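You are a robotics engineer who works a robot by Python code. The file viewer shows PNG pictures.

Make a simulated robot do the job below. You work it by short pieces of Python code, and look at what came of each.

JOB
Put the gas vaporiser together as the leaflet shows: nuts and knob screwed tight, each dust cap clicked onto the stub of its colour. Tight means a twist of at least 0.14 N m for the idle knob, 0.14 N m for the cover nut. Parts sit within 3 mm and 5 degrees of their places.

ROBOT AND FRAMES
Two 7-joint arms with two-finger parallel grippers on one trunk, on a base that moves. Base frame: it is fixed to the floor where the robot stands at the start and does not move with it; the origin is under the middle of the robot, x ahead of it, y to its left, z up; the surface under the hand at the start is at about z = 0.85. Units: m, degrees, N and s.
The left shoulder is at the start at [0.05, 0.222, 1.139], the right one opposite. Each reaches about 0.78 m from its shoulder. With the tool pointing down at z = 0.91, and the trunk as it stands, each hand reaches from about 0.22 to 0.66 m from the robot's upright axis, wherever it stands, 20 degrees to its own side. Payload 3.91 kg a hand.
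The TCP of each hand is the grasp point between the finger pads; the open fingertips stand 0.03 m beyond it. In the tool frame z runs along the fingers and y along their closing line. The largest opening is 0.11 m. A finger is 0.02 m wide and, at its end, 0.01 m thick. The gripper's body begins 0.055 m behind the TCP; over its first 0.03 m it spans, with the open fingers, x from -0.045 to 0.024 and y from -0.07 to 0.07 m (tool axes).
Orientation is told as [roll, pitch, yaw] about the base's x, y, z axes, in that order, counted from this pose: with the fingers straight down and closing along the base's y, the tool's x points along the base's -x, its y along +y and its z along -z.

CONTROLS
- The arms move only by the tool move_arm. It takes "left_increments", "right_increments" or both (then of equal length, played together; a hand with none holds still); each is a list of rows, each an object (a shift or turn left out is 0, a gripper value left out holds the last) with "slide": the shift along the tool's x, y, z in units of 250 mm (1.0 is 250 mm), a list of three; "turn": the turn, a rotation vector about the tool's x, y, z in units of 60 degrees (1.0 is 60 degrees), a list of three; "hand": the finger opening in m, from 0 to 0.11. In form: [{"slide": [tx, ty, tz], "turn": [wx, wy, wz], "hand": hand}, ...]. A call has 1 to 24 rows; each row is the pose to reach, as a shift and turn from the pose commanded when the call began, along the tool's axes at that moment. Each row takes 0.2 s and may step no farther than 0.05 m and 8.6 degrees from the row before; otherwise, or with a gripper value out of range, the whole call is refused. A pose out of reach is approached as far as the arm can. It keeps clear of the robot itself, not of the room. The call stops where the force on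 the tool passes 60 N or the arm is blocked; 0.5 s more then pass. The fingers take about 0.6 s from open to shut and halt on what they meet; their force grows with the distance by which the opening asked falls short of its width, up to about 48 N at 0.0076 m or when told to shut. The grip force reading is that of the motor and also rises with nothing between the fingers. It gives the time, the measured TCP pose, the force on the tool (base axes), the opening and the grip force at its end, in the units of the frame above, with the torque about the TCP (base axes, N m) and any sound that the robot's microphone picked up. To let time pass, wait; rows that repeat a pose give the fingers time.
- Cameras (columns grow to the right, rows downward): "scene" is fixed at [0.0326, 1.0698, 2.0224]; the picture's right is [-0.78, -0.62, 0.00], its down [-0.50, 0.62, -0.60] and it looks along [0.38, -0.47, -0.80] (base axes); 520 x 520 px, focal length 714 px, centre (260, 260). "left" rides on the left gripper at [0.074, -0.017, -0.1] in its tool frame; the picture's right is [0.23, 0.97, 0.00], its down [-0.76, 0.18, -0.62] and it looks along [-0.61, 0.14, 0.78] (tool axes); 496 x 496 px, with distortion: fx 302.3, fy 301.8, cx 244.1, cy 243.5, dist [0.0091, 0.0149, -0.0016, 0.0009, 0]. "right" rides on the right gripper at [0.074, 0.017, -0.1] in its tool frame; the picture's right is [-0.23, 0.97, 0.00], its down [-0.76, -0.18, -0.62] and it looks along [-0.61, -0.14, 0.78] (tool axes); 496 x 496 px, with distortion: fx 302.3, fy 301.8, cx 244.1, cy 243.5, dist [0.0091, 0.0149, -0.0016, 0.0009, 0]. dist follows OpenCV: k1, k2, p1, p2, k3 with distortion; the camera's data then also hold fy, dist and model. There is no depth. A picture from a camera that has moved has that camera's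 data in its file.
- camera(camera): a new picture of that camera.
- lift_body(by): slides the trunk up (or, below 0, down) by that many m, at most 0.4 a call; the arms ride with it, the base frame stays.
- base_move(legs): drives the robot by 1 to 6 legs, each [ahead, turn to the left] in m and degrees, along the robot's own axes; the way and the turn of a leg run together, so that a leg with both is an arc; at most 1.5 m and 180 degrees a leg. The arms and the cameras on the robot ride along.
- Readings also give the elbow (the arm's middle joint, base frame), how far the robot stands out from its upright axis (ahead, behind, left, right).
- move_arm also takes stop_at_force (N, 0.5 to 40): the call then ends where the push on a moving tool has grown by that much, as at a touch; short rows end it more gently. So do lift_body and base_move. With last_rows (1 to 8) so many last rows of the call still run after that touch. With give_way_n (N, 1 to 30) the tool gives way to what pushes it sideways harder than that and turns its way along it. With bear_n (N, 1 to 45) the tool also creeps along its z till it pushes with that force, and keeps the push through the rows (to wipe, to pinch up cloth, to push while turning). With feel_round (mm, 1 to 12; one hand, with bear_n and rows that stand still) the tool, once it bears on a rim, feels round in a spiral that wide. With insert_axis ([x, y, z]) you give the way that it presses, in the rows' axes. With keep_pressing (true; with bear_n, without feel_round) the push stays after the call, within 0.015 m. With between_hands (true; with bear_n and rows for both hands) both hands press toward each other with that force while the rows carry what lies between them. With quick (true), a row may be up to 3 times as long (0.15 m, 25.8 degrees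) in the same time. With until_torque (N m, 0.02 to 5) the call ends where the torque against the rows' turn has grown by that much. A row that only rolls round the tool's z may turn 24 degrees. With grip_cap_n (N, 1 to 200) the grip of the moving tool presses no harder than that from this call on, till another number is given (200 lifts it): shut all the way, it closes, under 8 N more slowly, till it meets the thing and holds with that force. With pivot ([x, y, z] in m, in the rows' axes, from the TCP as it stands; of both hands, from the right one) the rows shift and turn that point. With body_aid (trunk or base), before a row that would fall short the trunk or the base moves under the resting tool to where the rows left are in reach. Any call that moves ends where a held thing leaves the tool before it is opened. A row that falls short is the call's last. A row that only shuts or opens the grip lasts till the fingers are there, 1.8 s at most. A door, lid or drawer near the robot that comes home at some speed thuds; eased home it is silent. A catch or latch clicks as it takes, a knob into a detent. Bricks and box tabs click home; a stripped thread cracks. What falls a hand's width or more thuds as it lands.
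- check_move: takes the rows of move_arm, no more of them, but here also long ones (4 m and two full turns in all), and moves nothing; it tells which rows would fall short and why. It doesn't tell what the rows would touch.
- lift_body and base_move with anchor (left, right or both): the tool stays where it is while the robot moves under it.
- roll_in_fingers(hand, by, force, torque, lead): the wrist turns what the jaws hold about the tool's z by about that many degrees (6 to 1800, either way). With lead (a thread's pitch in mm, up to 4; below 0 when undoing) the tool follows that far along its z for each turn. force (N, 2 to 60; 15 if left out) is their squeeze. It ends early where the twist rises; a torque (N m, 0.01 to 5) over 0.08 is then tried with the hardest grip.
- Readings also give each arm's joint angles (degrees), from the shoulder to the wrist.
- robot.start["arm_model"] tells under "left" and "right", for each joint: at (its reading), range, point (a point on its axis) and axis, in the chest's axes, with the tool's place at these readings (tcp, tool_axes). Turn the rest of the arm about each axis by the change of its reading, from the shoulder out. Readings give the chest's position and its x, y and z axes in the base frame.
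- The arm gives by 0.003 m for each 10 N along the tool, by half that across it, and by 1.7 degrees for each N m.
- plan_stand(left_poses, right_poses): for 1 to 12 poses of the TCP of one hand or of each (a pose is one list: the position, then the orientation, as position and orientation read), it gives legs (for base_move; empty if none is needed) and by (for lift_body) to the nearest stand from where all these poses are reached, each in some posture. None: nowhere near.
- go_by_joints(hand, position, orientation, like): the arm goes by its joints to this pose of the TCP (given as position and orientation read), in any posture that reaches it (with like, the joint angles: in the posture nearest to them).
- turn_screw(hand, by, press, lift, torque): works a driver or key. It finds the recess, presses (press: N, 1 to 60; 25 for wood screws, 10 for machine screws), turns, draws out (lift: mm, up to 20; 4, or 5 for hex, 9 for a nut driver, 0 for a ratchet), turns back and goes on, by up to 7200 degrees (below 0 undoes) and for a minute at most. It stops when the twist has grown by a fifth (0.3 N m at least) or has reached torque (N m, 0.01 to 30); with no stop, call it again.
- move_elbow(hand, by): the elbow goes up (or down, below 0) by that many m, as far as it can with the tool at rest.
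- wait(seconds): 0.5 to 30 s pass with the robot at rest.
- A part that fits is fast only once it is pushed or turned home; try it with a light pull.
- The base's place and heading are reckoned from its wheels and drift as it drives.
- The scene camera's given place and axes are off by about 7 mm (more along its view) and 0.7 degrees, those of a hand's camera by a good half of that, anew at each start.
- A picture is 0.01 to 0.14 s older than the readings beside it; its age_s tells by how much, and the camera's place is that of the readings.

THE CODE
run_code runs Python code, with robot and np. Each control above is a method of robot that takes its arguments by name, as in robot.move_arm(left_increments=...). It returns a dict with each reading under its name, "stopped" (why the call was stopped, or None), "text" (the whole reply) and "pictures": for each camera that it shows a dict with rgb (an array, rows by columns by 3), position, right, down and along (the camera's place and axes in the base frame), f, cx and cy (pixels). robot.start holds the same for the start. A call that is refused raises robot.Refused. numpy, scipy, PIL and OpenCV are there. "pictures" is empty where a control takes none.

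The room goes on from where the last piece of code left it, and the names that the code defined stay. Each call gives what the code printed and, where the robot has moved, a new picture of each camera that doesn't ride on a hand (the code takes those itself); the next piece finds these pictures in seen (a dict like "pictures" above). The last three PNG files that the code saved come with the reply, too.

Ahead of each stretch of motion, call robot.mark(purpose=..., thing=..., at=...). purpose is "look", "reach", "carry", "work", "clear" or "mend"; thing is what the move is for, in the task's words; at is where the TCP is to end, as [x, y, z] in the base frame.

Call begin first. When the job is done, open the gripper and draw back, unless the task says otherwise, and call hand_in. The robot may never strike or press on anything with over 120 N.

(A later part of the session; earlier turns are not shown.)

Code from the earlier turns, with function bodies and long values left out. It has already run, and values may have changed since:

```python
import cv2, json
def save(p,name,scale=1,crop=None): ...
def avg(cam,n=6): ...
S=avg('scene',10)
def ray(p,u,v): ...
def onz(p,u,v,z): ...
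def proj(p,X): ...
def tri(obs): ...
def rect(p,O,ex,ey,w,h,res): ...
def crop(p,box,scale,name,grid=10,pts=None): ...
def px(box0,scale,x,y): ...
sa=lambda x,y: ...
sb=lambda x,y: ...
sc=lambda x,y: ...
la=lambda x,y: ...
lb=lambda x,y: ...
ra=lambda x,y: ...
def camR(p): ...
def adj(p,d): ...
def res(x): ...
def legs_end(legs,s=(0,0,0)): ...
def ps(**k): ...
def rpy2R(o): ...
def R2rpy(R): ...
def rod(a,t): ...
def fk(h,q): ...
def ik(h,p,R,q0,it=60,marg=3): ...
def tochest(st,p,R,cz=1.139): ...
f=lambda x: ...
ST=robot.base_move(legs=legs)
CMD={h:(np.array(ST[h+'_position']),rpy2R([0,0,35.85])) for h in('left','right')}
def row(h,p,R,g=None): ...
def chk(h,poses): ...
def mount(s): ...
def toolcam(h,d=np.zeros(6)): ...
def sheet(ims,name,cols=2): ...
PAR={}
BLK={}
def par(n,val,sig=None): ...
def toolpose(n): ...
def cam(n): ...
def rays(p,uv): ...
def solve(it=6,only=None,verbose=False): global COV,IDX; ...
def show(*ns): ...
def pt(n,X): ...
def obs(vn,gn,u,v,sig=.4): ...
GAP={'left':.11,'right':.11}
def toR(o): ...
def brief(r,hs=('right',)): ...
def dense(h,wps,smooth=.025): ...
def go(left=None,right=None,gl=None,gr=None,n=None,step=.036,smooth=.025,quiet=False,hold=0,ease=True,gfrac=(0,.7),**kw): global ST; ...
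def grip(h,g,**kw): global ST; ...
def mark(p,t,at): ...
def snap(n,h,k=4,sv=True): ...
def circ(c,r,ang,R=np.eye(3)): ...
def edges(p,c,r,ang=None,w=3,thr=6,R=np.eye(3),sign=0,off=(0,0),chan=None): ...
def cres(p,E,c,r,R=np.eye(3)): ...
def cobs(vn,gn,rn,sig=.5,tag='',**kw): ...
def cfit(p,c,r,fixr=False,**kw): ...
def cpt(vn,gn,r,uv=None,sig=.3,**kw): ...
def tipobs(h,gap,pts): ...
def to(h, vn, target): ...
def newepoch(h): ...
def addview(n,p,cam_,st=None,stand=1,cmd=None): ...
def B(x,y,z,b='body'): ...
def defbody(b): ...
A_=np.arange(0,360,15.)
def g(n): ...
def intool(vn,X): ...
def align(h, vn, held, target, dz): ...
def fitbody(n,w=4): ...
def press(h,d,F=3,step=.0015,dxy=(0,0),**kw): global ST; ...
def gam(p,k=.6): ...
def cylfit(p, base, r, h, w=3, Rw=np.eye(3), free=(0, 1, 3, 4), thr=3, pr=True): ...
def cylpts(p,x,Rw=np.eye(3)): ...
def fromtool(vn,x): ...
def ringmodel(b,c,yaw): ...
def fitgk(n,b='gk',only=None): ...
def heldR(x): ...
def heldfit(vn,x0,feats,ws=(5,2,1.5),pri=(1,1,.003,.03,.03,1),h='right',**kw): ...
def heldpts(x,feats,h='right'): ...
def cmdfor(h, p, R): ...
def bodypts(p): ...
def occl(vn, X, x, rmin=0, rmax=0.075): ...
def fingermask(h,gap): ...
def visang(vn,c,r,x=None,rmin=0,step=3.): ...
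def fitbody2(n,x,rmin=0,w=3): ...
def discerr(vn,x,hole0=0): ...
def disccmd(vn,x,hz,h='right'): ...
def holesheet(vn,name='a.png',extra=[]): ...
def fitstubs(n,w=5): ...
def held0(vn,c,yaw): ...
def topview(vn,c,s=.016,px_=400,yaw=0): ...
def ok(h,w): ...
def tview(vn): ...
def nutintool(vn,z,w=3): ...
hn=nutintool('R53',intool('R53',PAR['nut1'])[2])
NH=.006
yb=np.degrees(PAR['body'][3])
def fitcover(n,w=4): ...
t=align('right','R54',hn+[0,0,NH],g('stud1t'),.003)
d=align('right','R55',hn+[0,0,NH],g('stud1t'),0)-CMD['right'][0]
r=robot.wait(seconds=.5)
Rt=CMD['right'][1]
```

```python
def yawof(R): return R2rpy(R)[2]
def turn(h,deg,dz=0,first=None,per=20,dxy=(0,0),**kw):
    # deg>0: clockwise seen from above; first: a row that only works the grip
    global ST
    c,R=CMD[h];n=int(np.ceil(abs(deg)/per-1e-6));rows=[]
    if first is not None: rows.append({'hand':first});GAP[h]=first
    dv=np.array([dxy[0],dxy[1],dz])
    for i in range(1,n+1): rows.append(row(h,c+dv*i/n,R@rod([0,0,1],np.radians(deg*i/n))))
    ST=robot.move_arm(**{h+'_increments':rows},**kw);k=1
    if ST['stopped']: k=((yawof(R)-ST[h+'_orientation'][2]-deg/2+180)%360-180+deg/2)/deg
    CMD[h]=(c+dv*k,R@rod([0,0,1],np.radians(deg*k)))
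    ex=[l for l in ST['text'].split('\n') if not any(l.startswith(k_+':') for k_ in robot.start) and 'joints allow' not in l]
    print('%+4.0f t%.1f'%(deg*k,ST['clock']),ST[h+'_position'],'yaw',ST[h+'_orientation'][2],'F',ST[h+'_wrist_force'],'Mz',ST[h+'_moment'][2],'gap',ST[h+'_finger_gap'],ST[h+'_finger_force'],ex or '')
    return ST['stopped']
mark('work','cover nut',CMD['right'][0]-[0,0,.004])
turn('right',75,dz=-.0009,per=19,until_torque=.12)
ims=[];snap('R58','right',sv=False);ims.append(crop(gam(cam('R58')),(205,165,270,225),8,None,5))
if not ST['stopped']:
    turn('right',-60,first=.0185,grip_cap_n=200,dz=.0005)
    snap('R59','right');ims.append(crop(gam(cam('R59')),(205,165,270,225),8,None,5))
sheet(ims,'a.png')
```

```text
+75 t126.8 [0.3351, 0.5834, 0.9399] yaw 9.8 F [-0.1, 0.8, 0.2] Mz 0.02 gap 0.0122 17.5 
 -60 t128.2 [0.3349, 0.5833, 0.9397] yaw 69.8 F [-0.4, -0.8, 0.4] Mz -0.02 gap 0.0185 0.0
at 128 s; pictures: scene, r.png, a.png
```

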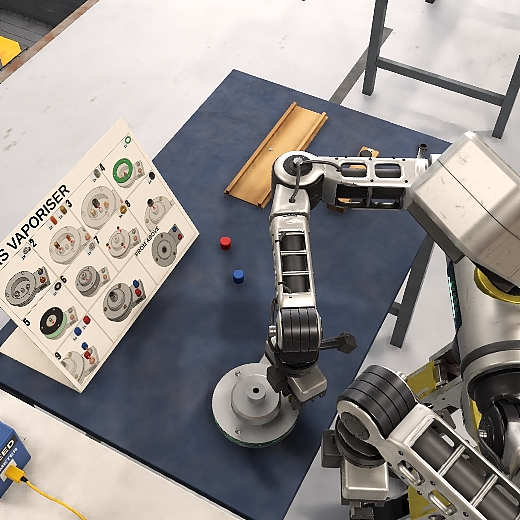

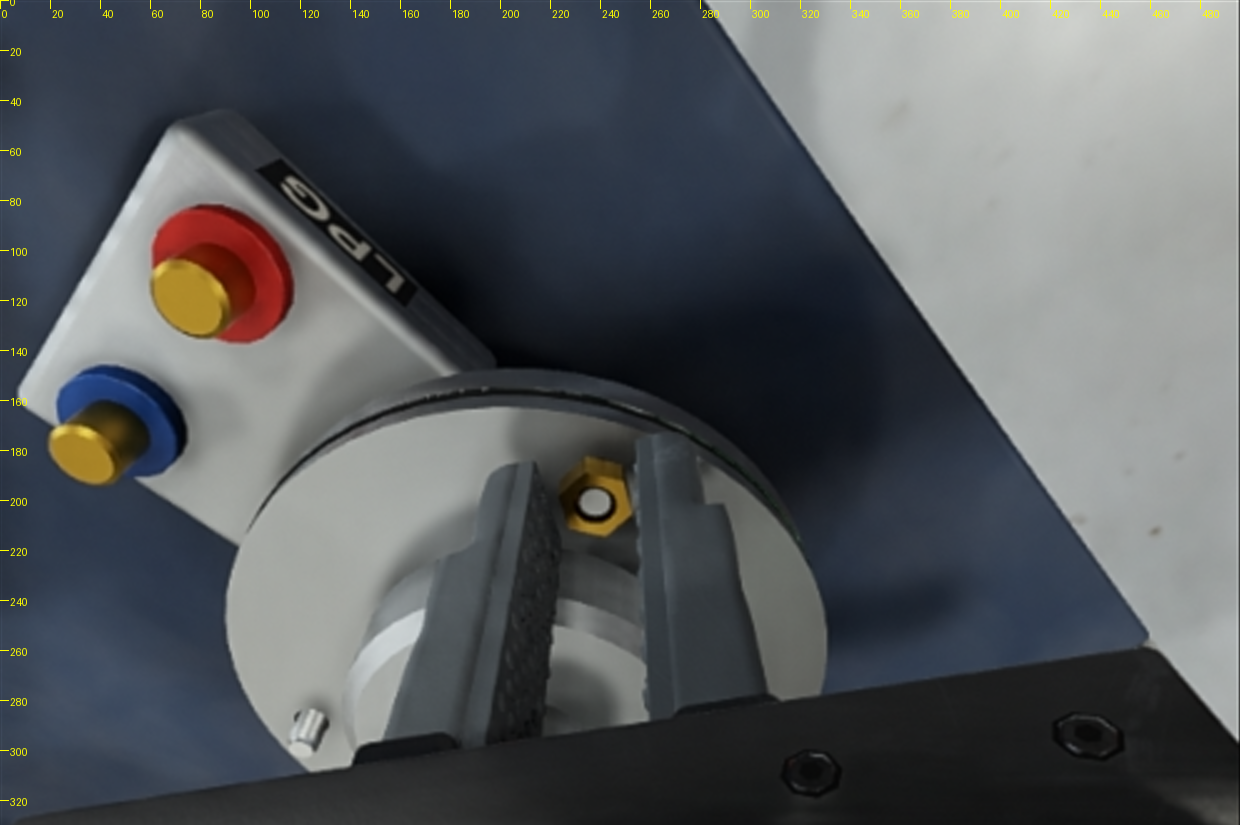

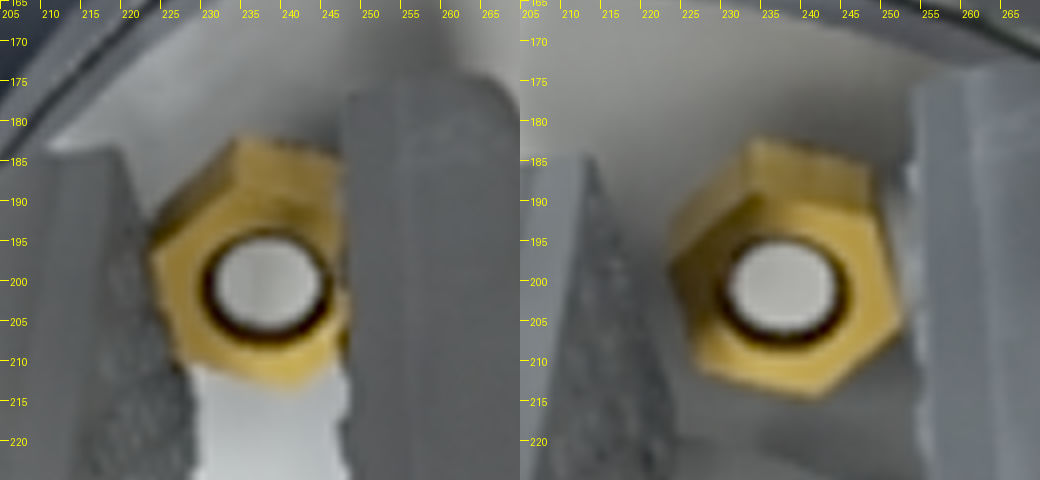

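```python
ims=[]
for i in range(6):
    st=turn('right',60,dz=-.0002,first=.0102,until_torque=.1)
    if st: break
    turn('right',-60,first=.0185)
    if i in(2,5): ims.append(crop(gam(avg('right',2)),(205,165,270,225),8,None,5))
if st: ims.append(crop(gam(avg('right',2)),(205,165,270,225),8,None,5))
sheet(ims,'a.png')
```

```text
+60 t129.7 [0.3353, 0.5836, 0.9385] yaw 9.4 F [0.2, 1.0, -0.3] Mz 0.02 gap 0.0125 15.4 
 -60 t130.9 [0.336, 0.5838, 0.9392] yaw 69.8 F [-0.3, 0.4, 0.3] Mz -0.02 gap 0.0184 0.0 
 +60 t132.4 [0.3361, 0.5839, 0.9389] yaw 9.6 F [0.8, 0.1, 1.3] Mz 0.03 gap 0.0124 16.4 
 -60 t133.9 [0.3359, 0.5836, 0.9387] yaw 69.9 F [0.3, -0.3, -0.4] Mz -0.02 gap 0.0182 0.1 
 +60 t135.5 [0.3354, 0.5826, 0.9373] yaw 9.3 F [1.3, 2.5, -0.5] Mz 0.08 gap 0.0125 16.1 
 -60 t136.8 [0.3355, 0.5818, 0.9384] yaw 70.0 F [1.3, 0.6, 0.9] Mz 0.01 gap 0.0182 0.1 
 +60 t138.4 [0.3351, 0.5828, 0.9364] yaw 9.6 F [0.1, 0.5, 2.7] Mz -0.01 gap 0.0124 15.8 
 -60 t139.6 [0.3349, 0.5827, 0.9367] yaw 69.8 F [0.0, -0.4, 0.3] Mz -0.01 gap 0.0184 0.2 
 +60 t141.1 [0.3349, 0.5831, 0.9367] yaw 9.5 F [-1.2, 2.0, -0.5] Mz 0.0 gap 0.0124 16.2 
 -60 t142.5 [0.3352, 0.5827, 0.9366] yaw 69.8 F [-0.5, 0.3, -0.5] Mz -0.02 gap 0.0184 0.0 
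 +60 t144.0 [0.335, 0.5832, 0.9365] yaw 9.7 F [-0.6, -0.2, 0.0] Mz 0.04 gap 0.012 15.5 
 -60 t145.5 [0.336, 0.583, 0.9368] yaw 69.8 F [0.9, 1.0, 0.1] Mz 0.0 gap 0.0185 0.1
at 146 s; pictures: scene, a.png
```

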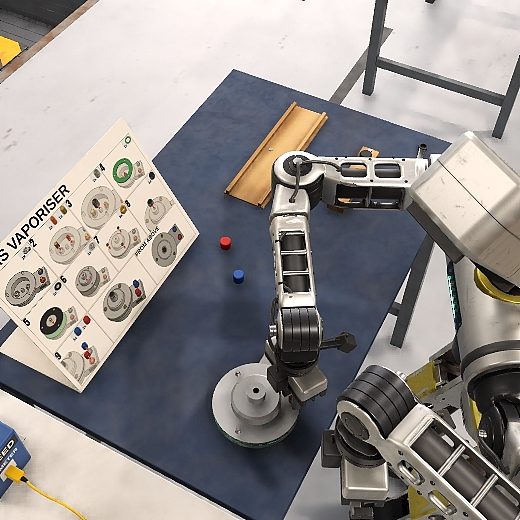

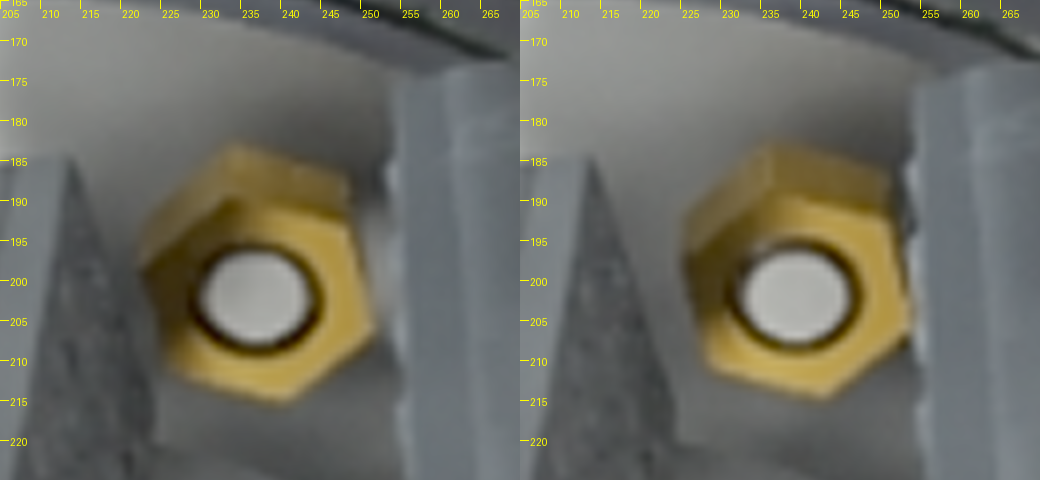

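```python
def rundown(nmax,h='right',shut=.0102,opn=.0188,dz=-.0002,tq=.1):
    ims=[]
    for i in range(nmax):
        st=turn(h,60,dz=dz,first=shut,until_torque=tq)
        if st or ST[h+'_moment'][2]>.125: st=True;break
        turn(h,-60,first=opn)
    crop(gam(avg(h,2)),(195,155,280,235),8,'a.png',5);return st
rundown(12)
```

```text
+60 t147.0 [0.3351, 0.5837, 0.9371] yaw 9.8 F [0.0, 0.1, 0.4] Mz 0.01 gap 0.0122 16.5 
 -60 t148.5 [0.3349, 0.5835, 0.9375] yaw 69.9 F [-0.1, 0.5, -0.1] Mz 0.0 gap 0.0186 0.0 
 +60 t150.2 [0.3352, 0.5836, 0.9374] yaw 9.5 F [-0.8, 0.6, 2.0] Mz -0.01 gap 0.0123 15.9 
 -60 t151.6 [0.3365, 0.5821, 0.9369] yaw 69.7 F [0.7, 0.4, 0.2] Mz -0.01 gap 0.0183 0.0 
 +60 t153.5 [0.3361, 0.5825, 0.9367] yaw 9.5 F [-1.0, 1.0, -0.8] Mz -0.01 gap 0.0123 15.8 
 -60 t155.0 [0.3348, 0.5827, 0.9377] yaw 69.9 F [0.4, 0.2, -0.1] Mz -0.01 gap 0.0187 0.1 
 +60 t157.0 [0.3349, 0.5828, 0.9373] yaw 9.5 F [-1.0, 2.2, 2.5] Mz -0.05 gap 0.0126 15.3 
 -60 t158.7 [0.3359, 0.5812, 0.9352] yaw 69.8 F [0.2, -0.3, 0.1] Mz 0.04 gap 0.0183 0.1 
 +60 t160.4 [0.3345, 0.5833, 0.9357] yaw 9.6 F [-3.2, 2.9, -0.2] Mz -0.02 gap 0.0121 15.9 
 -60 t161.9 [0.3362, 0.5827, 0.9353] yaw 69.9 F [-0.5, 0.1, 0.5] Mz 0.0 gap 0.0188 0.1 
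 +60 t163.4 [0.3357, 0.5832, 0.9349] yaw 9.5 F [-0.6, 0.1, 0.3] Mz 0.0 gap 0.0124 16.4 
 -60 t164.9 [0.3349, 0.5838, 0.9356] yaw 70.0 F [0.3, 0.5, -1.3] Mz -0.03 gap 0.0184 0.1 
 +60 t166.8 [0.3349, 0.5835, 0.9358] yaw 9.8 F [0.1, -2.7, -0.7] Mz 0.02 gap 0.0123 15.6 
 -60 t168.9 [0.3345, 0.5834, 0.9356] yaw 69.7 F [1.4, -0.8, 0.3] Mz -0.03 gap 0.0184 0.0 
 +60 t170.4 [0.3348, 0.5834, 0.9354] yaw 9.5 F [0.8, 0.1, 0.0] Mz 0.01 gap 0.0125 15.8 
 -60 t171.9 [0.3346, 0.5834, 0.9354] yaw 69.9 F [1.2, 0.5, 0.0] Mz -0.01 gap 0.0185 0.0 
 +60 t173.5 [0.3346, 0.5835, 0.9351] yaw 9.6 F [0.1, 0.6, -0.8] Mz -0.01 gap 0.0127 15.8 
 -60 t175.0 [0.3346, 0.5828, 0.935] yaw 70.0 F [-0.6, -0.2, 0.5] Mz 0.0 gap 0.0187 0.0 
 +60 t176.4 [0.3349, 0.5829, 0.9347] yaw 9.6 F [0.5, -0.7, 1.4] Mz -0.03 gap 0.0125 15.8 
 -60 t177.9 [0.3351, 0.5829, 0.9351] yaw 70.0 F [0.4, 1.0, -0.1] Mz -0.03 gap 0.0185 0.0 
 +60 t179.4 [0.3351, 0.5829, 0.935] yaw 9.7 F [0.0, -1.1, 0.0] Mz 0.02 gap 0.0123 15.8 
 -60 t180.9 [0.3349, 0.5817, 0.9355] yaw 69.9 F [-0.4, -0.2, 0.1] Mz 0.0 gap 0.0181 0.1 
 +60 t182.4 [0.336, 0.5819, 0.934] yaw 9.6 F [-2.2, 1.6, 0.3] Mz -0.04 gap 0.0124 15.8 
 -60 t183.9 [0.3363, 0.5815, 0.934] yaw 70.1 F [-0.1, -0.3, -0.2] Mz 0.01 gap 0.0183 0.0
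at 184 s; pictures: scene, a.png
```

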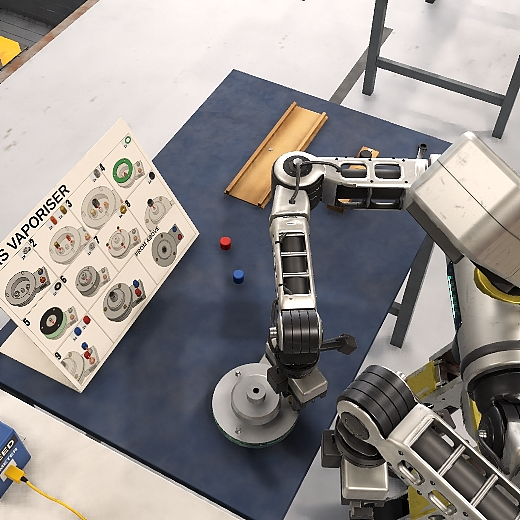

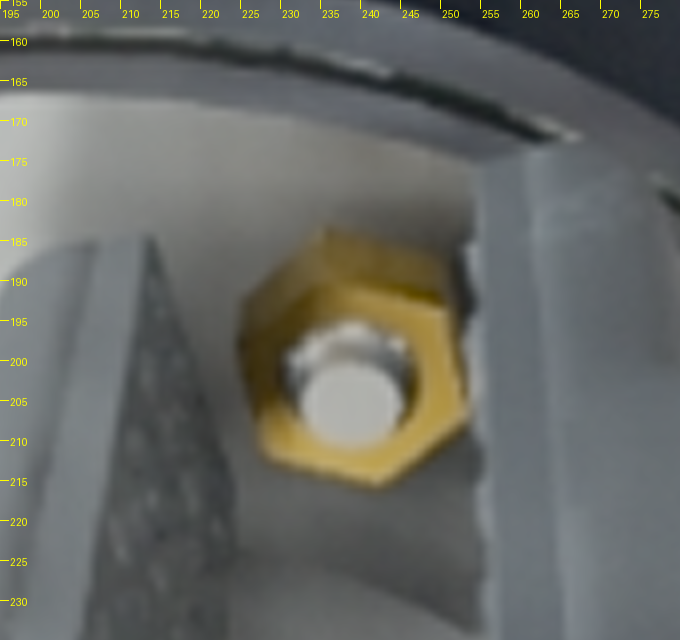

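```python
print(rundown(6,dz=0))
```

```text
+60 t185.3 [0.3359, 0.582, 0.9339] yaw 9.6 F [-0.9, 0.1, -0.3] Mz 0.01 gap 0.0124 15.6 
 -60 t187.0 [0.3365, 0.5826, 0.9349] yaw 69.9 F [0.5, 0.7, -0.8] Mz -0.01 gap 0.0183 0.1 
 +60 t188.5 [0.336, 0.5829, 0.9347] yaw 9.8 F [0.3, -0.1, -0.1] Mz 0.01 gap 0.0127 15.5 
 -60 t190.0 [0.3365, 0.5838, 0.9347] yaw 69.9 F [-1.0, -0.1, -0.6] Mz 0.02 gap 0.0181 0.1 
 +60 t191.6 [0.3365, 0.5839, 0.9346] yaw 9.7 F [-1.7, 2.9, 0.2] Mz -0.02 gap 0.0123 16.1 
 -60 t193.0 [0.3355, 0.5823, 0.9344] yaw 69.7 F [-0.1, -0.1, -0.2] Mz -0.01 gap 0.0182 0.0 
 +60 t194.5 [0.3355, 0.5828, 0.9343] yaw 9.5 F [-0.2, -0.1, -0.4] Mz 0.04 gap 0.0124 15.5 
 -60 t195.9 [0.336, 0.5823, 0.9344] yaw 70.3 F [-0.8, 0.1, -1.0] Mz -0.02 gap 0.0186 0.0 
 +50 t197.6 [0.3354, 0.5826, 0.9344] yaw 19.5 F [-0.7, 0.1, 0.0] Mz -0.09 gap 0.0125 16.6 ['stopped in row 4 (right hand): the torque grew by the amount asked; the commanded pose is now the measured one']
True
at 198 s; pictures: scene, a.png
```

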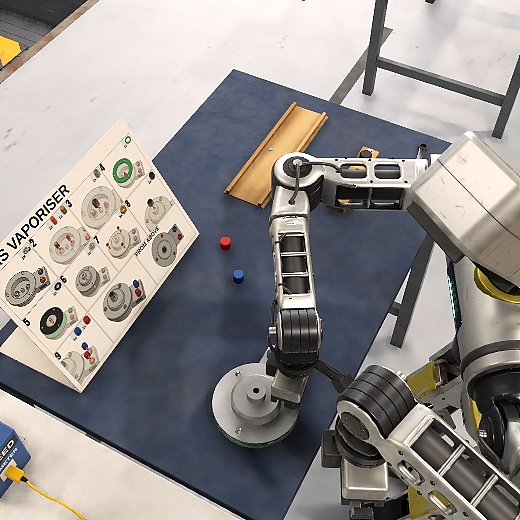

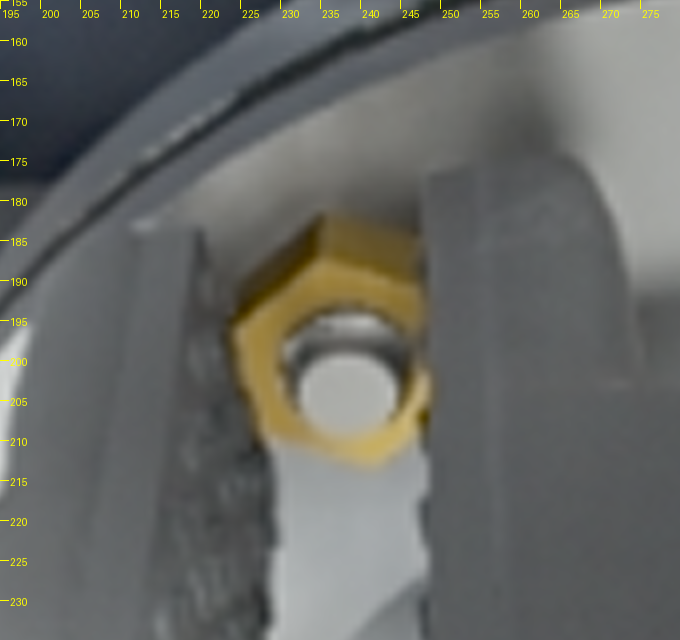

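```python
def bodymoved(ref=S):
    s=avg('scene',3);out=[]
    for (x0,y0,x1,y1) in[(264,342,282,362),(286,354,310,374),(212,425,240,450)]:
        a=cv2.cvtColor(np.float32(ref['rgb'][y0:y1,x0:x1]),cv2.COLOR_RGB2GRAY);b=cv2.cvtColor(np.float32(s['rgb'][y0-8:y1+8,x0-8:x1+8]),cv2.COLOR_RGB2GRAY)
        m=cv2.matchTemplate(cv2.resize(b,None,fx=5,fy=5,interpolation=cv2.INTER_CUBIC),cv2.resize(a,None,fx=5,fy=5,interpolation=cv2.INTER_CUBIC),cv2.TM_CCOEFF_NORMED)
        _,v,_,l=cv2.minMaxLoc(m);out.append((round(l[0]/5-8,1),round(l[1]/5-8,1),round(v,2)))
    print('body shift px',out)
bodymoved()
grip('right',.007)
for i in range(7):
    st=turn('right',3,per=1.5,until_torque=.2)
    if ST['right_moment'][2]>.2: break
bodymoved();crop(gam(avg('right',2)),(195,155,280,235),8,'a.png',5);
```

```text
body shift px [(0.0, -0.2, 0.36), (-8.0, 4.0, 0.2), (-0.4, -2.8, 0.94)]
right t 198.2 p [0.3354, 0.5826, 0.9344] o [0.2, -0.1, 19.5] F [-0.6, 0.1, -0.4] M [-0.02, 0.02, -0.01] gap 0.012 gf 25.1 q [89.2, 4.7, -92.1, 100.0, 88.9, -87.9, 111.5] cz 1.1399
  !! None ['left_mean force: [0.07, -0.21, -0.4]', 'right_mean force: [0.0, -0.07, 0.11]', "right joints allow a turn about the tool's z of: [60.0, -280.0]"]
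  +3 t198.8 [0.3354, 0.5827, 0.9344] yaw 17.0 F [0.8, -0.4, -0.4] Mz 0.16 gap 0.012 25.9 
  +3 t199.4 [0.3354, 0.5827, 0.9343] yaw 14.3 F [0.3, -0.6, 0.4] Mz 0.19 gap 0.0122 26.0 
  +3 t200.0 [0.3354, 0.5827, 0.9343] yaw 11.4 F [-0.8, -0.6, -0.2] Mz 0.24 gap 0.0122 26.4 
body shift px [(0.0, -0.2, 0.33), (-5.2, -1.2, 0.25), (-0.4, -2.8, 0.94)]
at 200 s; pictures: scene, a.png
```

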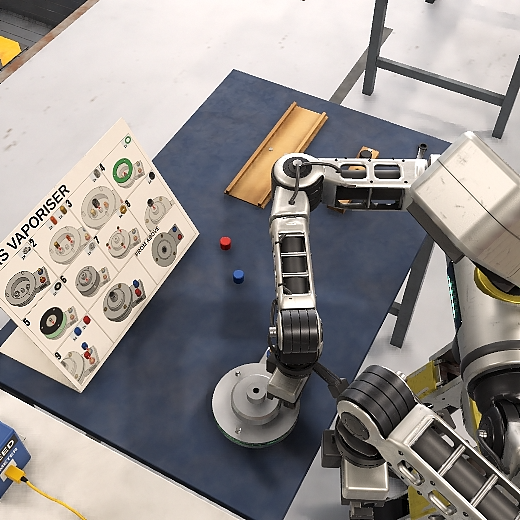

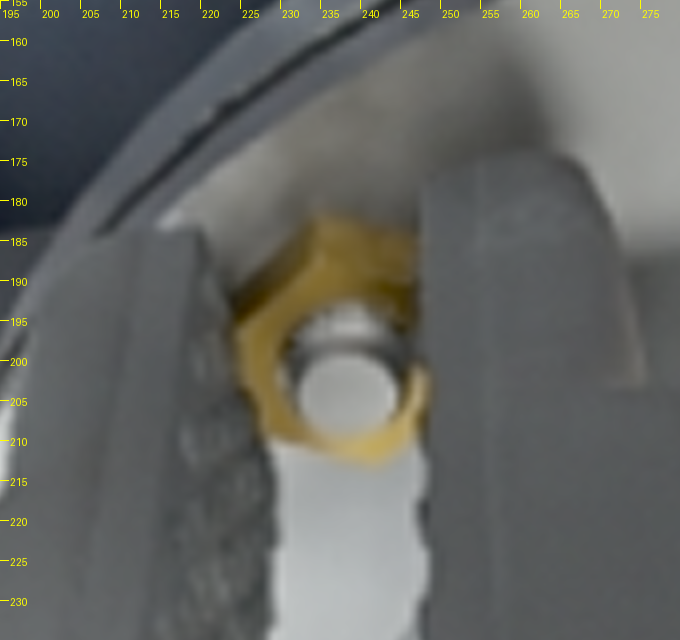

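```python
newepoch('right');c=CMD['right'][0]
mark('clear','cover nut',c+[0,0,.045])
grip('right',.0188)
go(right=[(c+[-.002,-.002,.045],None)],n=3,quiet=True)
snap('R60','right',sv=False);fitcover('R60',5);solve(4);crop(cam('R60'),(60,60,440,320),3,'b.png',20,bodypts(cam('R60')))
def fetchnut(k,yaw,tag,via):
    global hn
    n=PAR[k].copy();Rn=rpy2R([0,0,yaw])
    w=via+[cmdfor('right',n+[-.008,.035,.1],Rn),cmdfor('right',n+[0,0,.05],Rn)];ok('right',w)
    mark('reach','cover nut',n+[0,0,.026])
    go(right=w,gr=.025,smooth=.04)
    snap(tag+'a','right');cpt(tag+'a',k,.0042,w=5,sign=1);solve(4);show(k)
    crop(cam(tag+'a'),(150,110,330,230),5,'r.png',10,proj(cam(tag+'a'),circ(PAR[k],.0042,A_)))
def takenut(k,tag):
    global hn
    go(right=[(align('right',tag+'a',np.array([0,0,.0258]),PAR[k],0),None)],n=3)
    snap(tag+'b','right',sv=False);cpt(tag+'b',k,.0042,w=4,sign=1);solve(4);d=intool(tag+'b',PAR[k]);print(d)
    ims=[crop(cam(tag+'b'),(195,160,285,230),6,None)];sheet(ims,'b.png')
    assert np.abs(d-[0,0,.0256]).max()<.0014
    grip('right',.009)
    snap(tag+'c','right',sv=False);ims.append(crop(gam(cam(tag+'c')),(195,160,285,230),6,None));sheet(ims,'b.png')
    hn=nutintool(tag+'c',d[2]);assert .0115<ST['right_finger_gap']<.013
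fetchnut('nut2',30,'N2',[([.42,.45,1.0],[0,0,18])])
```

```text
right t 200.5 p [0.3354, 0.5827, 0.9343] o [0.1, 0.0, 10.8] F [-0.6, -0.2, 0.0] M [-0.02, 0.0, 0.04] gap 0.0193 gf 0.1 q [89.0, 4.7, -91.9, 100.1, 88.6, -88.1, 120.4] cz 1.1399
  !! None ['left_mean force: [-0.24, 0.18, -0.08]', 'right_mean force: [0.32, 0.0, 0.33]', "right joints allow a turn about the tool's z of: [50.0, -290.0]"]
every row is in reach
right t 205.9 p [0.5653, 0.0566, 0.9223] o [0.2, -0.1, 29.9] F [-0.2, -0.7, -0.4] M [0.01, -0.03, 0.01] gap 0.0256 gf 0.1 q [87.4, 117.0, -94.2, 120.2, 87.9, -83.6, 9.2] cz 1.141
  !! None ["right joints allow a turn about the tool's z of: [160.0, -180.0]"]
cfit [0.5636 0.0584 0.8738] r 0.00424 n 48 med 0.09
nut2 [0.5639 0.0582 0.8744] +- [0.0006 0.0003 0.0013]
at 206 s; pictures: scene, b.png, r.png
```

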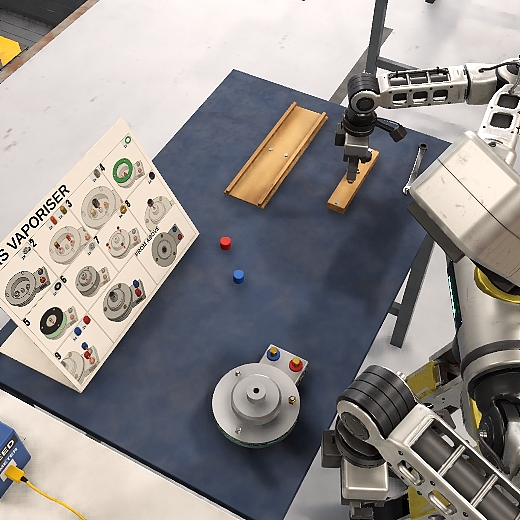

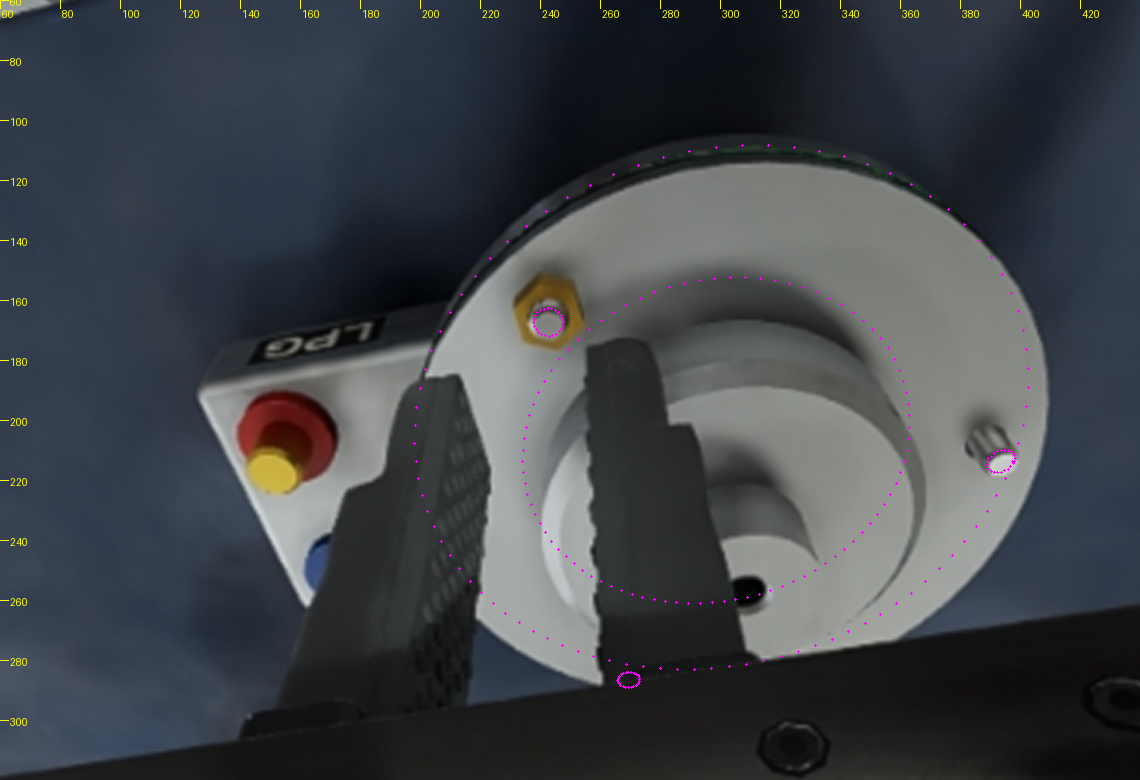

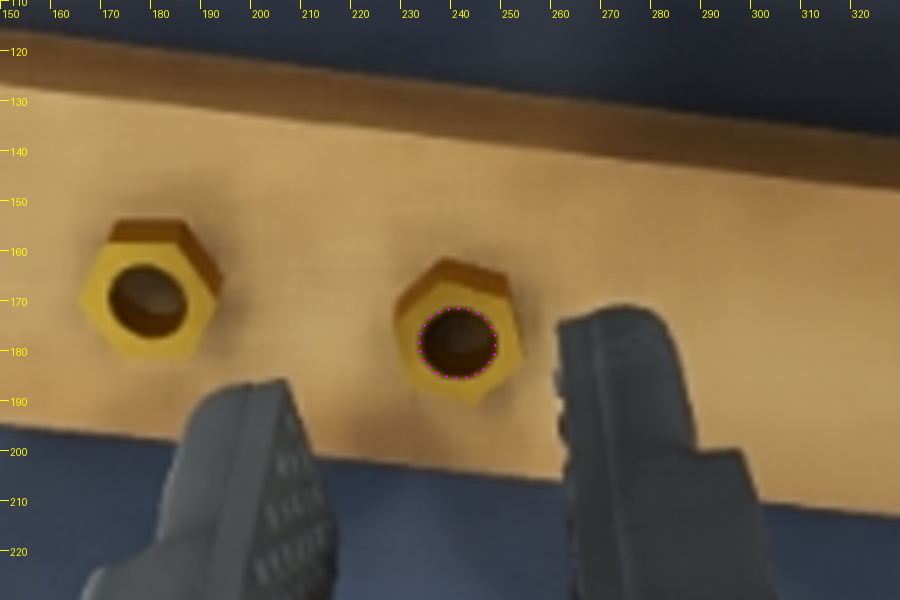

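```python
cpt('N2a','nut3',.0042,w=3,sign=1)
BLK[('nuts','z')]=(['nut1','nut2','nut3'],lambda:np.array([PAR['nut1'][2]-PAR['nut2'][2],PAR['nut1'][2]-PAR['nut3'][2]])/.0002,5);solve(4);show('nut2','nut3')
takenut('nut2','N2')
def carrynut(k,yaw,tag,via):
    R_=rpy2R([0,0,yaw]);s=g('stud%dt'%k);end=s-R_@(hn+[0,0,.007]);c=CMD['right'][0]
    w=[(c+[-.005,.015,.06],None)]+via+[cmdfor('right',end+[.004,-.002,.06],R_),cmdfor('right',end+[0,0,.018],R_)]
    ok('right',w+[cmdfor('right',end,[0,0,yaw-90])])
    mark('carry','cover nut',end-[0,0,.004])
    go(right=w,smooth=.03)
    snap(tag+'d','right');fitcover(tag+'d',5);solve(4);print(intool(tag+'d',s),hn)
    crop(gam(cam(tag+'d')),(195,150,285,230),10,'a.png',5,bodypts(cam(tag+'d')))
carrynut(2,yb+45,'N2',[([.45,.62,1.015],[0,0,130])])
```

```text
cfit [0.5694 0.0249 0.8735] r 0.00424 n 48 med 0.01
nut2 [0.564  0.0582 0.8742] +- [0.0005 0.0003 0.0007]
nut3 [0.5692 0.0249 0.8742] +- [0.0005 0.0004 0.0007]
right t 206.8 p [0.5622, 0.0596, 0.9006] o [0.1, -0.1, 29.9] F [0.6, 0.2, -0.5] M [-0.01, -0.02, 0.01] gap 0.0256 gf 0.0 q [85.9, 116.3, -97.9, 120.4, 85.8, -79.0, 10.3] cz 1.141
  !! None ["right joints allow a turn about the tool's z of: [160.0, -180.0]"]
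cfit [0.5627 0.0573 0.8742] r 0.00424 n 48 med 0.00
[ 0.0003 -0.0021  0.0262]
Traceback (most recent call last):
  File "code68", line 4, in <module>
    takenut('nut2','N2')
    ~~~~~~~^^^^^^^^^^^^^
  File "code67", line 20, in takenut
    assert np.abs(d-[0,0,.0256]).max()<.0014
           ^^^^^^^^^^^^^^^^^^^^^^^^^^^^^^^^^
AssertionError
at 207 s; pictures: scene, b.png
```

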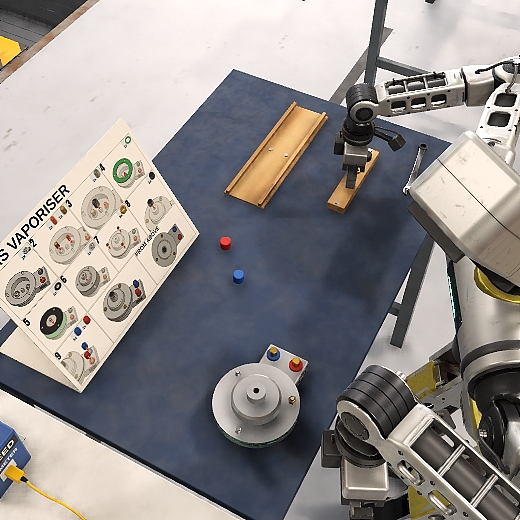

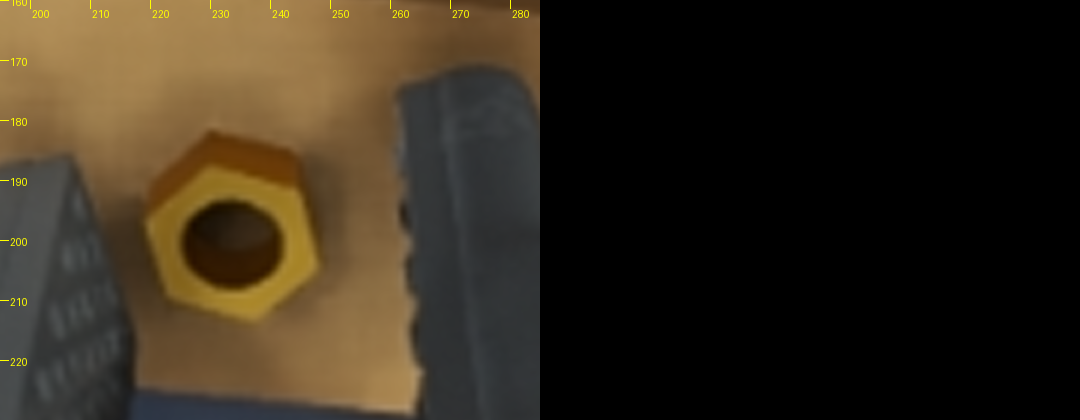

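```python
grip('right',.009)
snap('N2c','right',sv=False);hn=nutintool('N2c',.026);crop(gam(cam('N2c')),(195,160,285,230),6,'b.png');assert .0115<ST['right_finger_gap']<.013
def carrynut(k,yaw,tag,via):
    R_=rpy2R([0,0,yaw]);s=g('stud%dt'%k);end=s-R_@(hn+[0,0,.007]);c=CMD['right'][0]
    w=[(c+[-.005,.015,.06],None)]+via+[cmdfor('right',end+[.004,-.002,.06],R_),cmdfor('right',end+[0,0,.018],R_)]
    ok('right',w+[cmdfor('right',end,[0,0,yaw-90])])
    mark('carry','cover nut',end-[0,0,.004])
    go(right=w,smooth=.03)
    snap(tag+'d','right');fitcover(tag+'d',5);solve(4);print(intool(tag+'d',s),hn)
    crop(gam(cam(tag+'d')),(195,150,285,230),10,'a.png',5,bodypts(cam(tag+'d')))
carrynut(2,yb+45,'N2',[([.45,.62,1.015],[0,0,130])])
```

```text
right t 207.4 p [0.5623, 0.0595, 0.9007] o [0.1, -0.1, 29.9] F [-0.4, -1.2, 0.7] M [-0.04, -0.02, 0.03] gap 0.0124 gf 17.7 q [85.9, 116.3, -97.8, 120.4, 85.8, -79.0, 10.3] cz 1.141
  !! None ['left_mean force: [-0.23, 0.16, 0.1]', 'right_mean force: [-0.06, 0.18, 0.22]', "right joints allow a turn about the tool's z of: [160.0, -180.0]"]
cfit [0.0002 0.0001 0.026 ] r 0.00424 n 48 med 0.10
every row is in reach
right t 212.6 p [0.3723, 0.6847, 0.9634] o [0.0, -0.1, 144.9] F [-0.4, 0.6, 0.7] M [0.0, 0.01, 0.02] gap 0.0125 gf 17.9 q [90.1, -10.0, -87.1, 65.4, 88.9, -92.6, -33.8] cz 1.1378
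  !! None ["right joints allow a turn about the tool's z of: [200.0, -130.0]"]
[0.0012 0.0004 0.0522] [0.0002 0.0001 0.026 ]
at 213 s; pictures: scene, b.png, r.png, a.png
```

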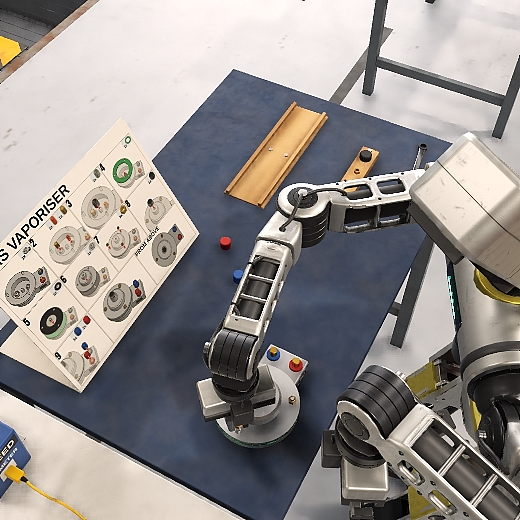

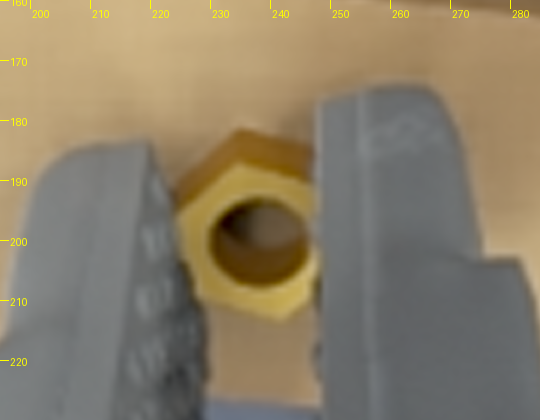

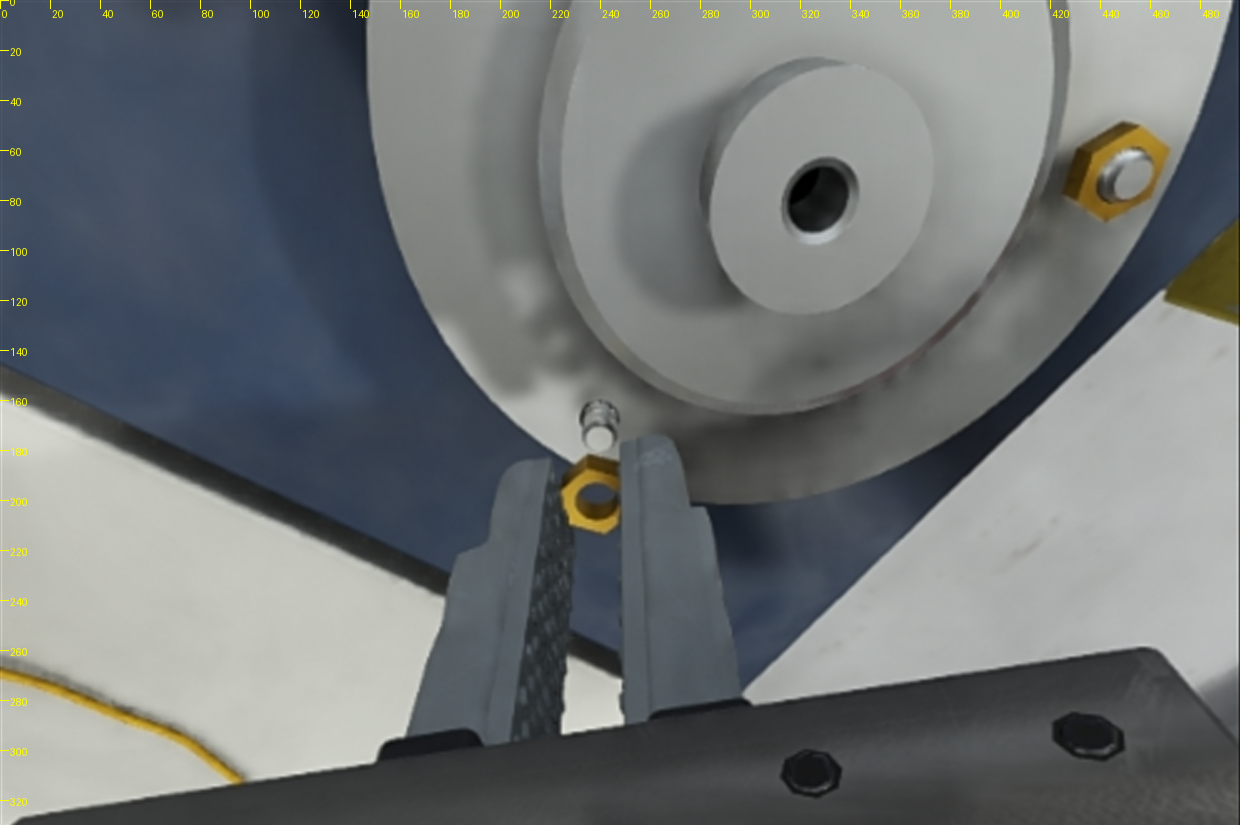

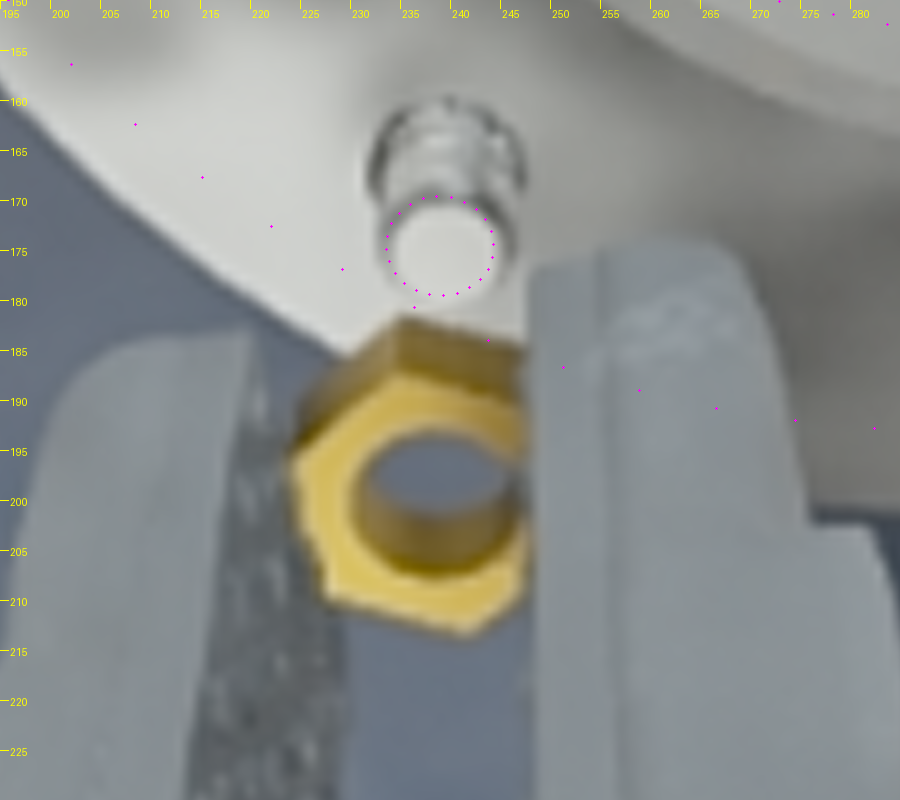

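```python
obs('N2d','stud2t',239.4,174.9,.3);obs('N2d','stud1t',453,71,.5);par('rboss',.016,.0003);cobs('N2d','boss','rboss',w=3,thr=1.5,sig=1);solve(4);show('boss','rboss','hc','body','stud')
def refit(n):
    fitcover(n)
    a=visang(n,g('boss'),.016,step=7.5)
    if len(a)>6: cobs(n,'boss','rboss',w=2,thr=1.5,sig=1,ang=a)
    solve(3,only=['v_'+n])
def setnut(k,tag):
    s=g('stud%dt'%k);hb_=hn+[0,0,.0068]
    go(right=[(align('right',tag+'d',hb_,s,.003),None)],n=3,quiet=True)
    snap(tag+'e','right',sv=False);refit(tag+'e');d=align('right',tag+'e',hb_,s,0)-CMD['right'][0];print(d)
    press('right',-d[2]+.007,F=3,dxy=d[:2]*.6,step=.001)
    snap(tag+'f','right',sv=False);refit(tag+'f');d=intool(tag+'f',s)-hn;print('stud top from nut top',d)
    sheet([crop(gam(cam(tag+n)),(210,165,265,220),10,None,5,bodypts(cam(tag+n))) for n in'ef'],'a.png');return d
d=setnut(2,'N2')
```

```text
boss [0.3835 0.6228 0.9414] +- [0.0002 0.0002 0.0004]
rboss [0.016] +- [0.0001]
hc [0.0109] +- [0.0002]
body [0.3834 0.6229 0.8911 1.7408] +- [0.0002 0.0002 0.0003 0.0011]
stud [0.0621 0.0195] +- [0.0001 0.0001]
[-0.0003  0.0011 -0.0035]
right t 215.4 p [0.3724, 0.6835, 0.9395] o [0.0, -0.1, 144.9] F [0.3, 0.3, 0.2] M [0.01, -0.02, -0.02] gap 0.0124 gf 18.0 q [87.6, -9.7, -88.5, 65.9, 87.1, -90.7, -33.6] cz 1.1378
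  !! stopped in row 7 (right hand): the force on the tool changed by as much as was asked; the commanded pose now lies on the row's line, as far along as the tool got ["right joints allow a turn about the tool's z of: [200.0, -130.0]", "stopped in row 7 (right hand): the force on the tool changed by as much as was asked; the commanded pose now lies on the row's line, as far along as the tool got"]
stud top from nut top [-0.0003 -0.0001  0.0029]
at 215 s; pictures: scene, a.png
```

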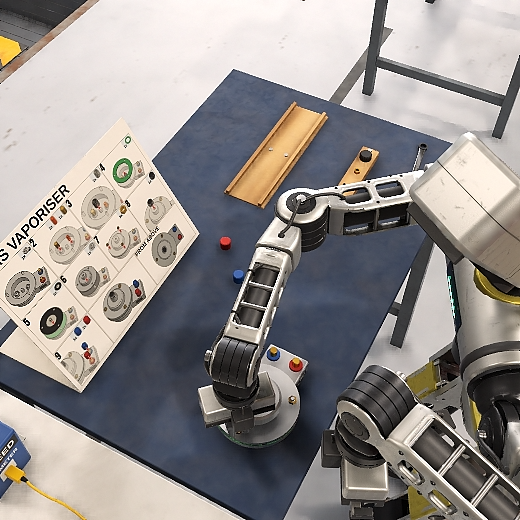

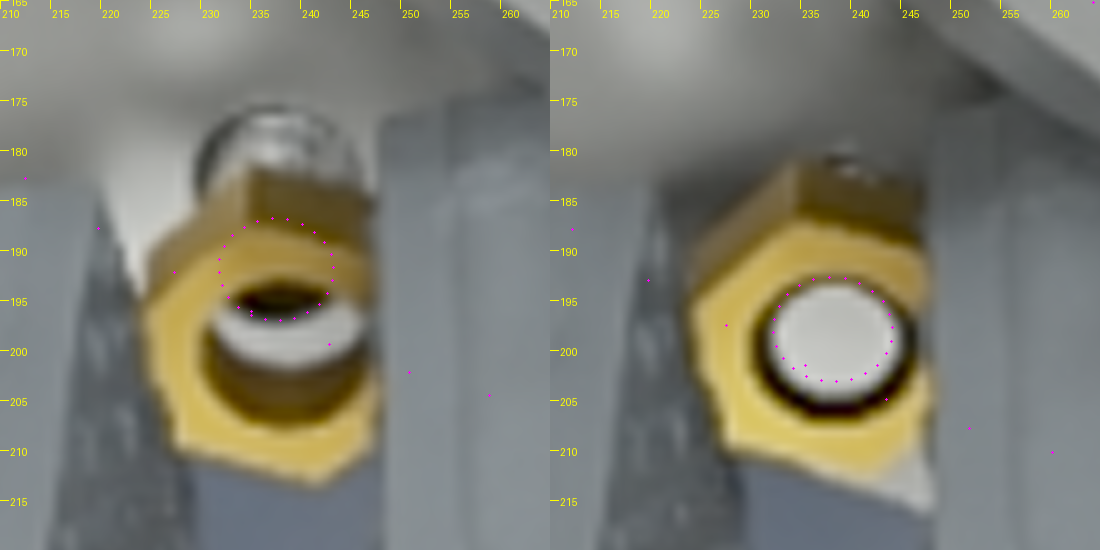

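```python
def strokes3(h='right',shut=.0102,opn=.019,dz=-.0002):
    global ST
    c,R=CMD[h];rows=[];Rk=lambda a:R@rod([0,0,1],np.radians(a))
    for s in range(3):
        z=lambda f:c+[0,0,dz*(s+f)]
        rows.append(row(h,z(0),R,shut));rows+=[row(h,z(i/3),Rk(20*i)) for i in(1,2,3)]
        rows.append(row(h,z(1),Rk(60),opn));rows+=[row(h,z(1),Rk(20*i)) for i in(2,1,0)]
    ST=robot.move_arm(**{h+'_increments':rows});CMD[h]=(c+[0,0,3*dz],R);GAP[h]=opn;brief(ST,[h]);assert not ST['stopped']
mark('work','cover nut',CMD['right'][0]-[0,0,.004])
assert not turn('right',75,dz=-.0009,per=19,until_torque=.12)
turn('right',-60,first=.019,dz=.0005)
ims=[crop(gam(avg('right',2)),(205,165,270,225),8,None,5)]
strokes3()
ims.append(crop(gam(avg('right',2)),(205,165,270,225),8,None,5));sheet(ims,'a.png')
```

```text
+75 t216.7 [0.3723, 0.6834, 0.9393] yaw 70.0 F [-0.3, -0.2, 2.4] Mz 0.01 gap 0.0124 17.6 
 -60 t217.9 [0.3724, 0.6836, 0.9396] yaw 130.1 F [-0.2, -0.7, -0.2] Mz 0.0 gap 0.0193 0.0 
right t 225.2 p [0.373, 0.684, 0.9381] o [0.0, 0.2, 130.0] F [0.1, -0.4, -0.8] M [0.01, 0.0, 0.02] gap 0.0194 gf 0.1 q [86.9, -10.1, -87.8, 65.4, 86.1, -91.4, -18.9] cz 1.1394
  !! None ["right joints allow a turn about the tool's z of: [190.0, -150.0]"]
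at 225 s; pictures: scene, a.png
```

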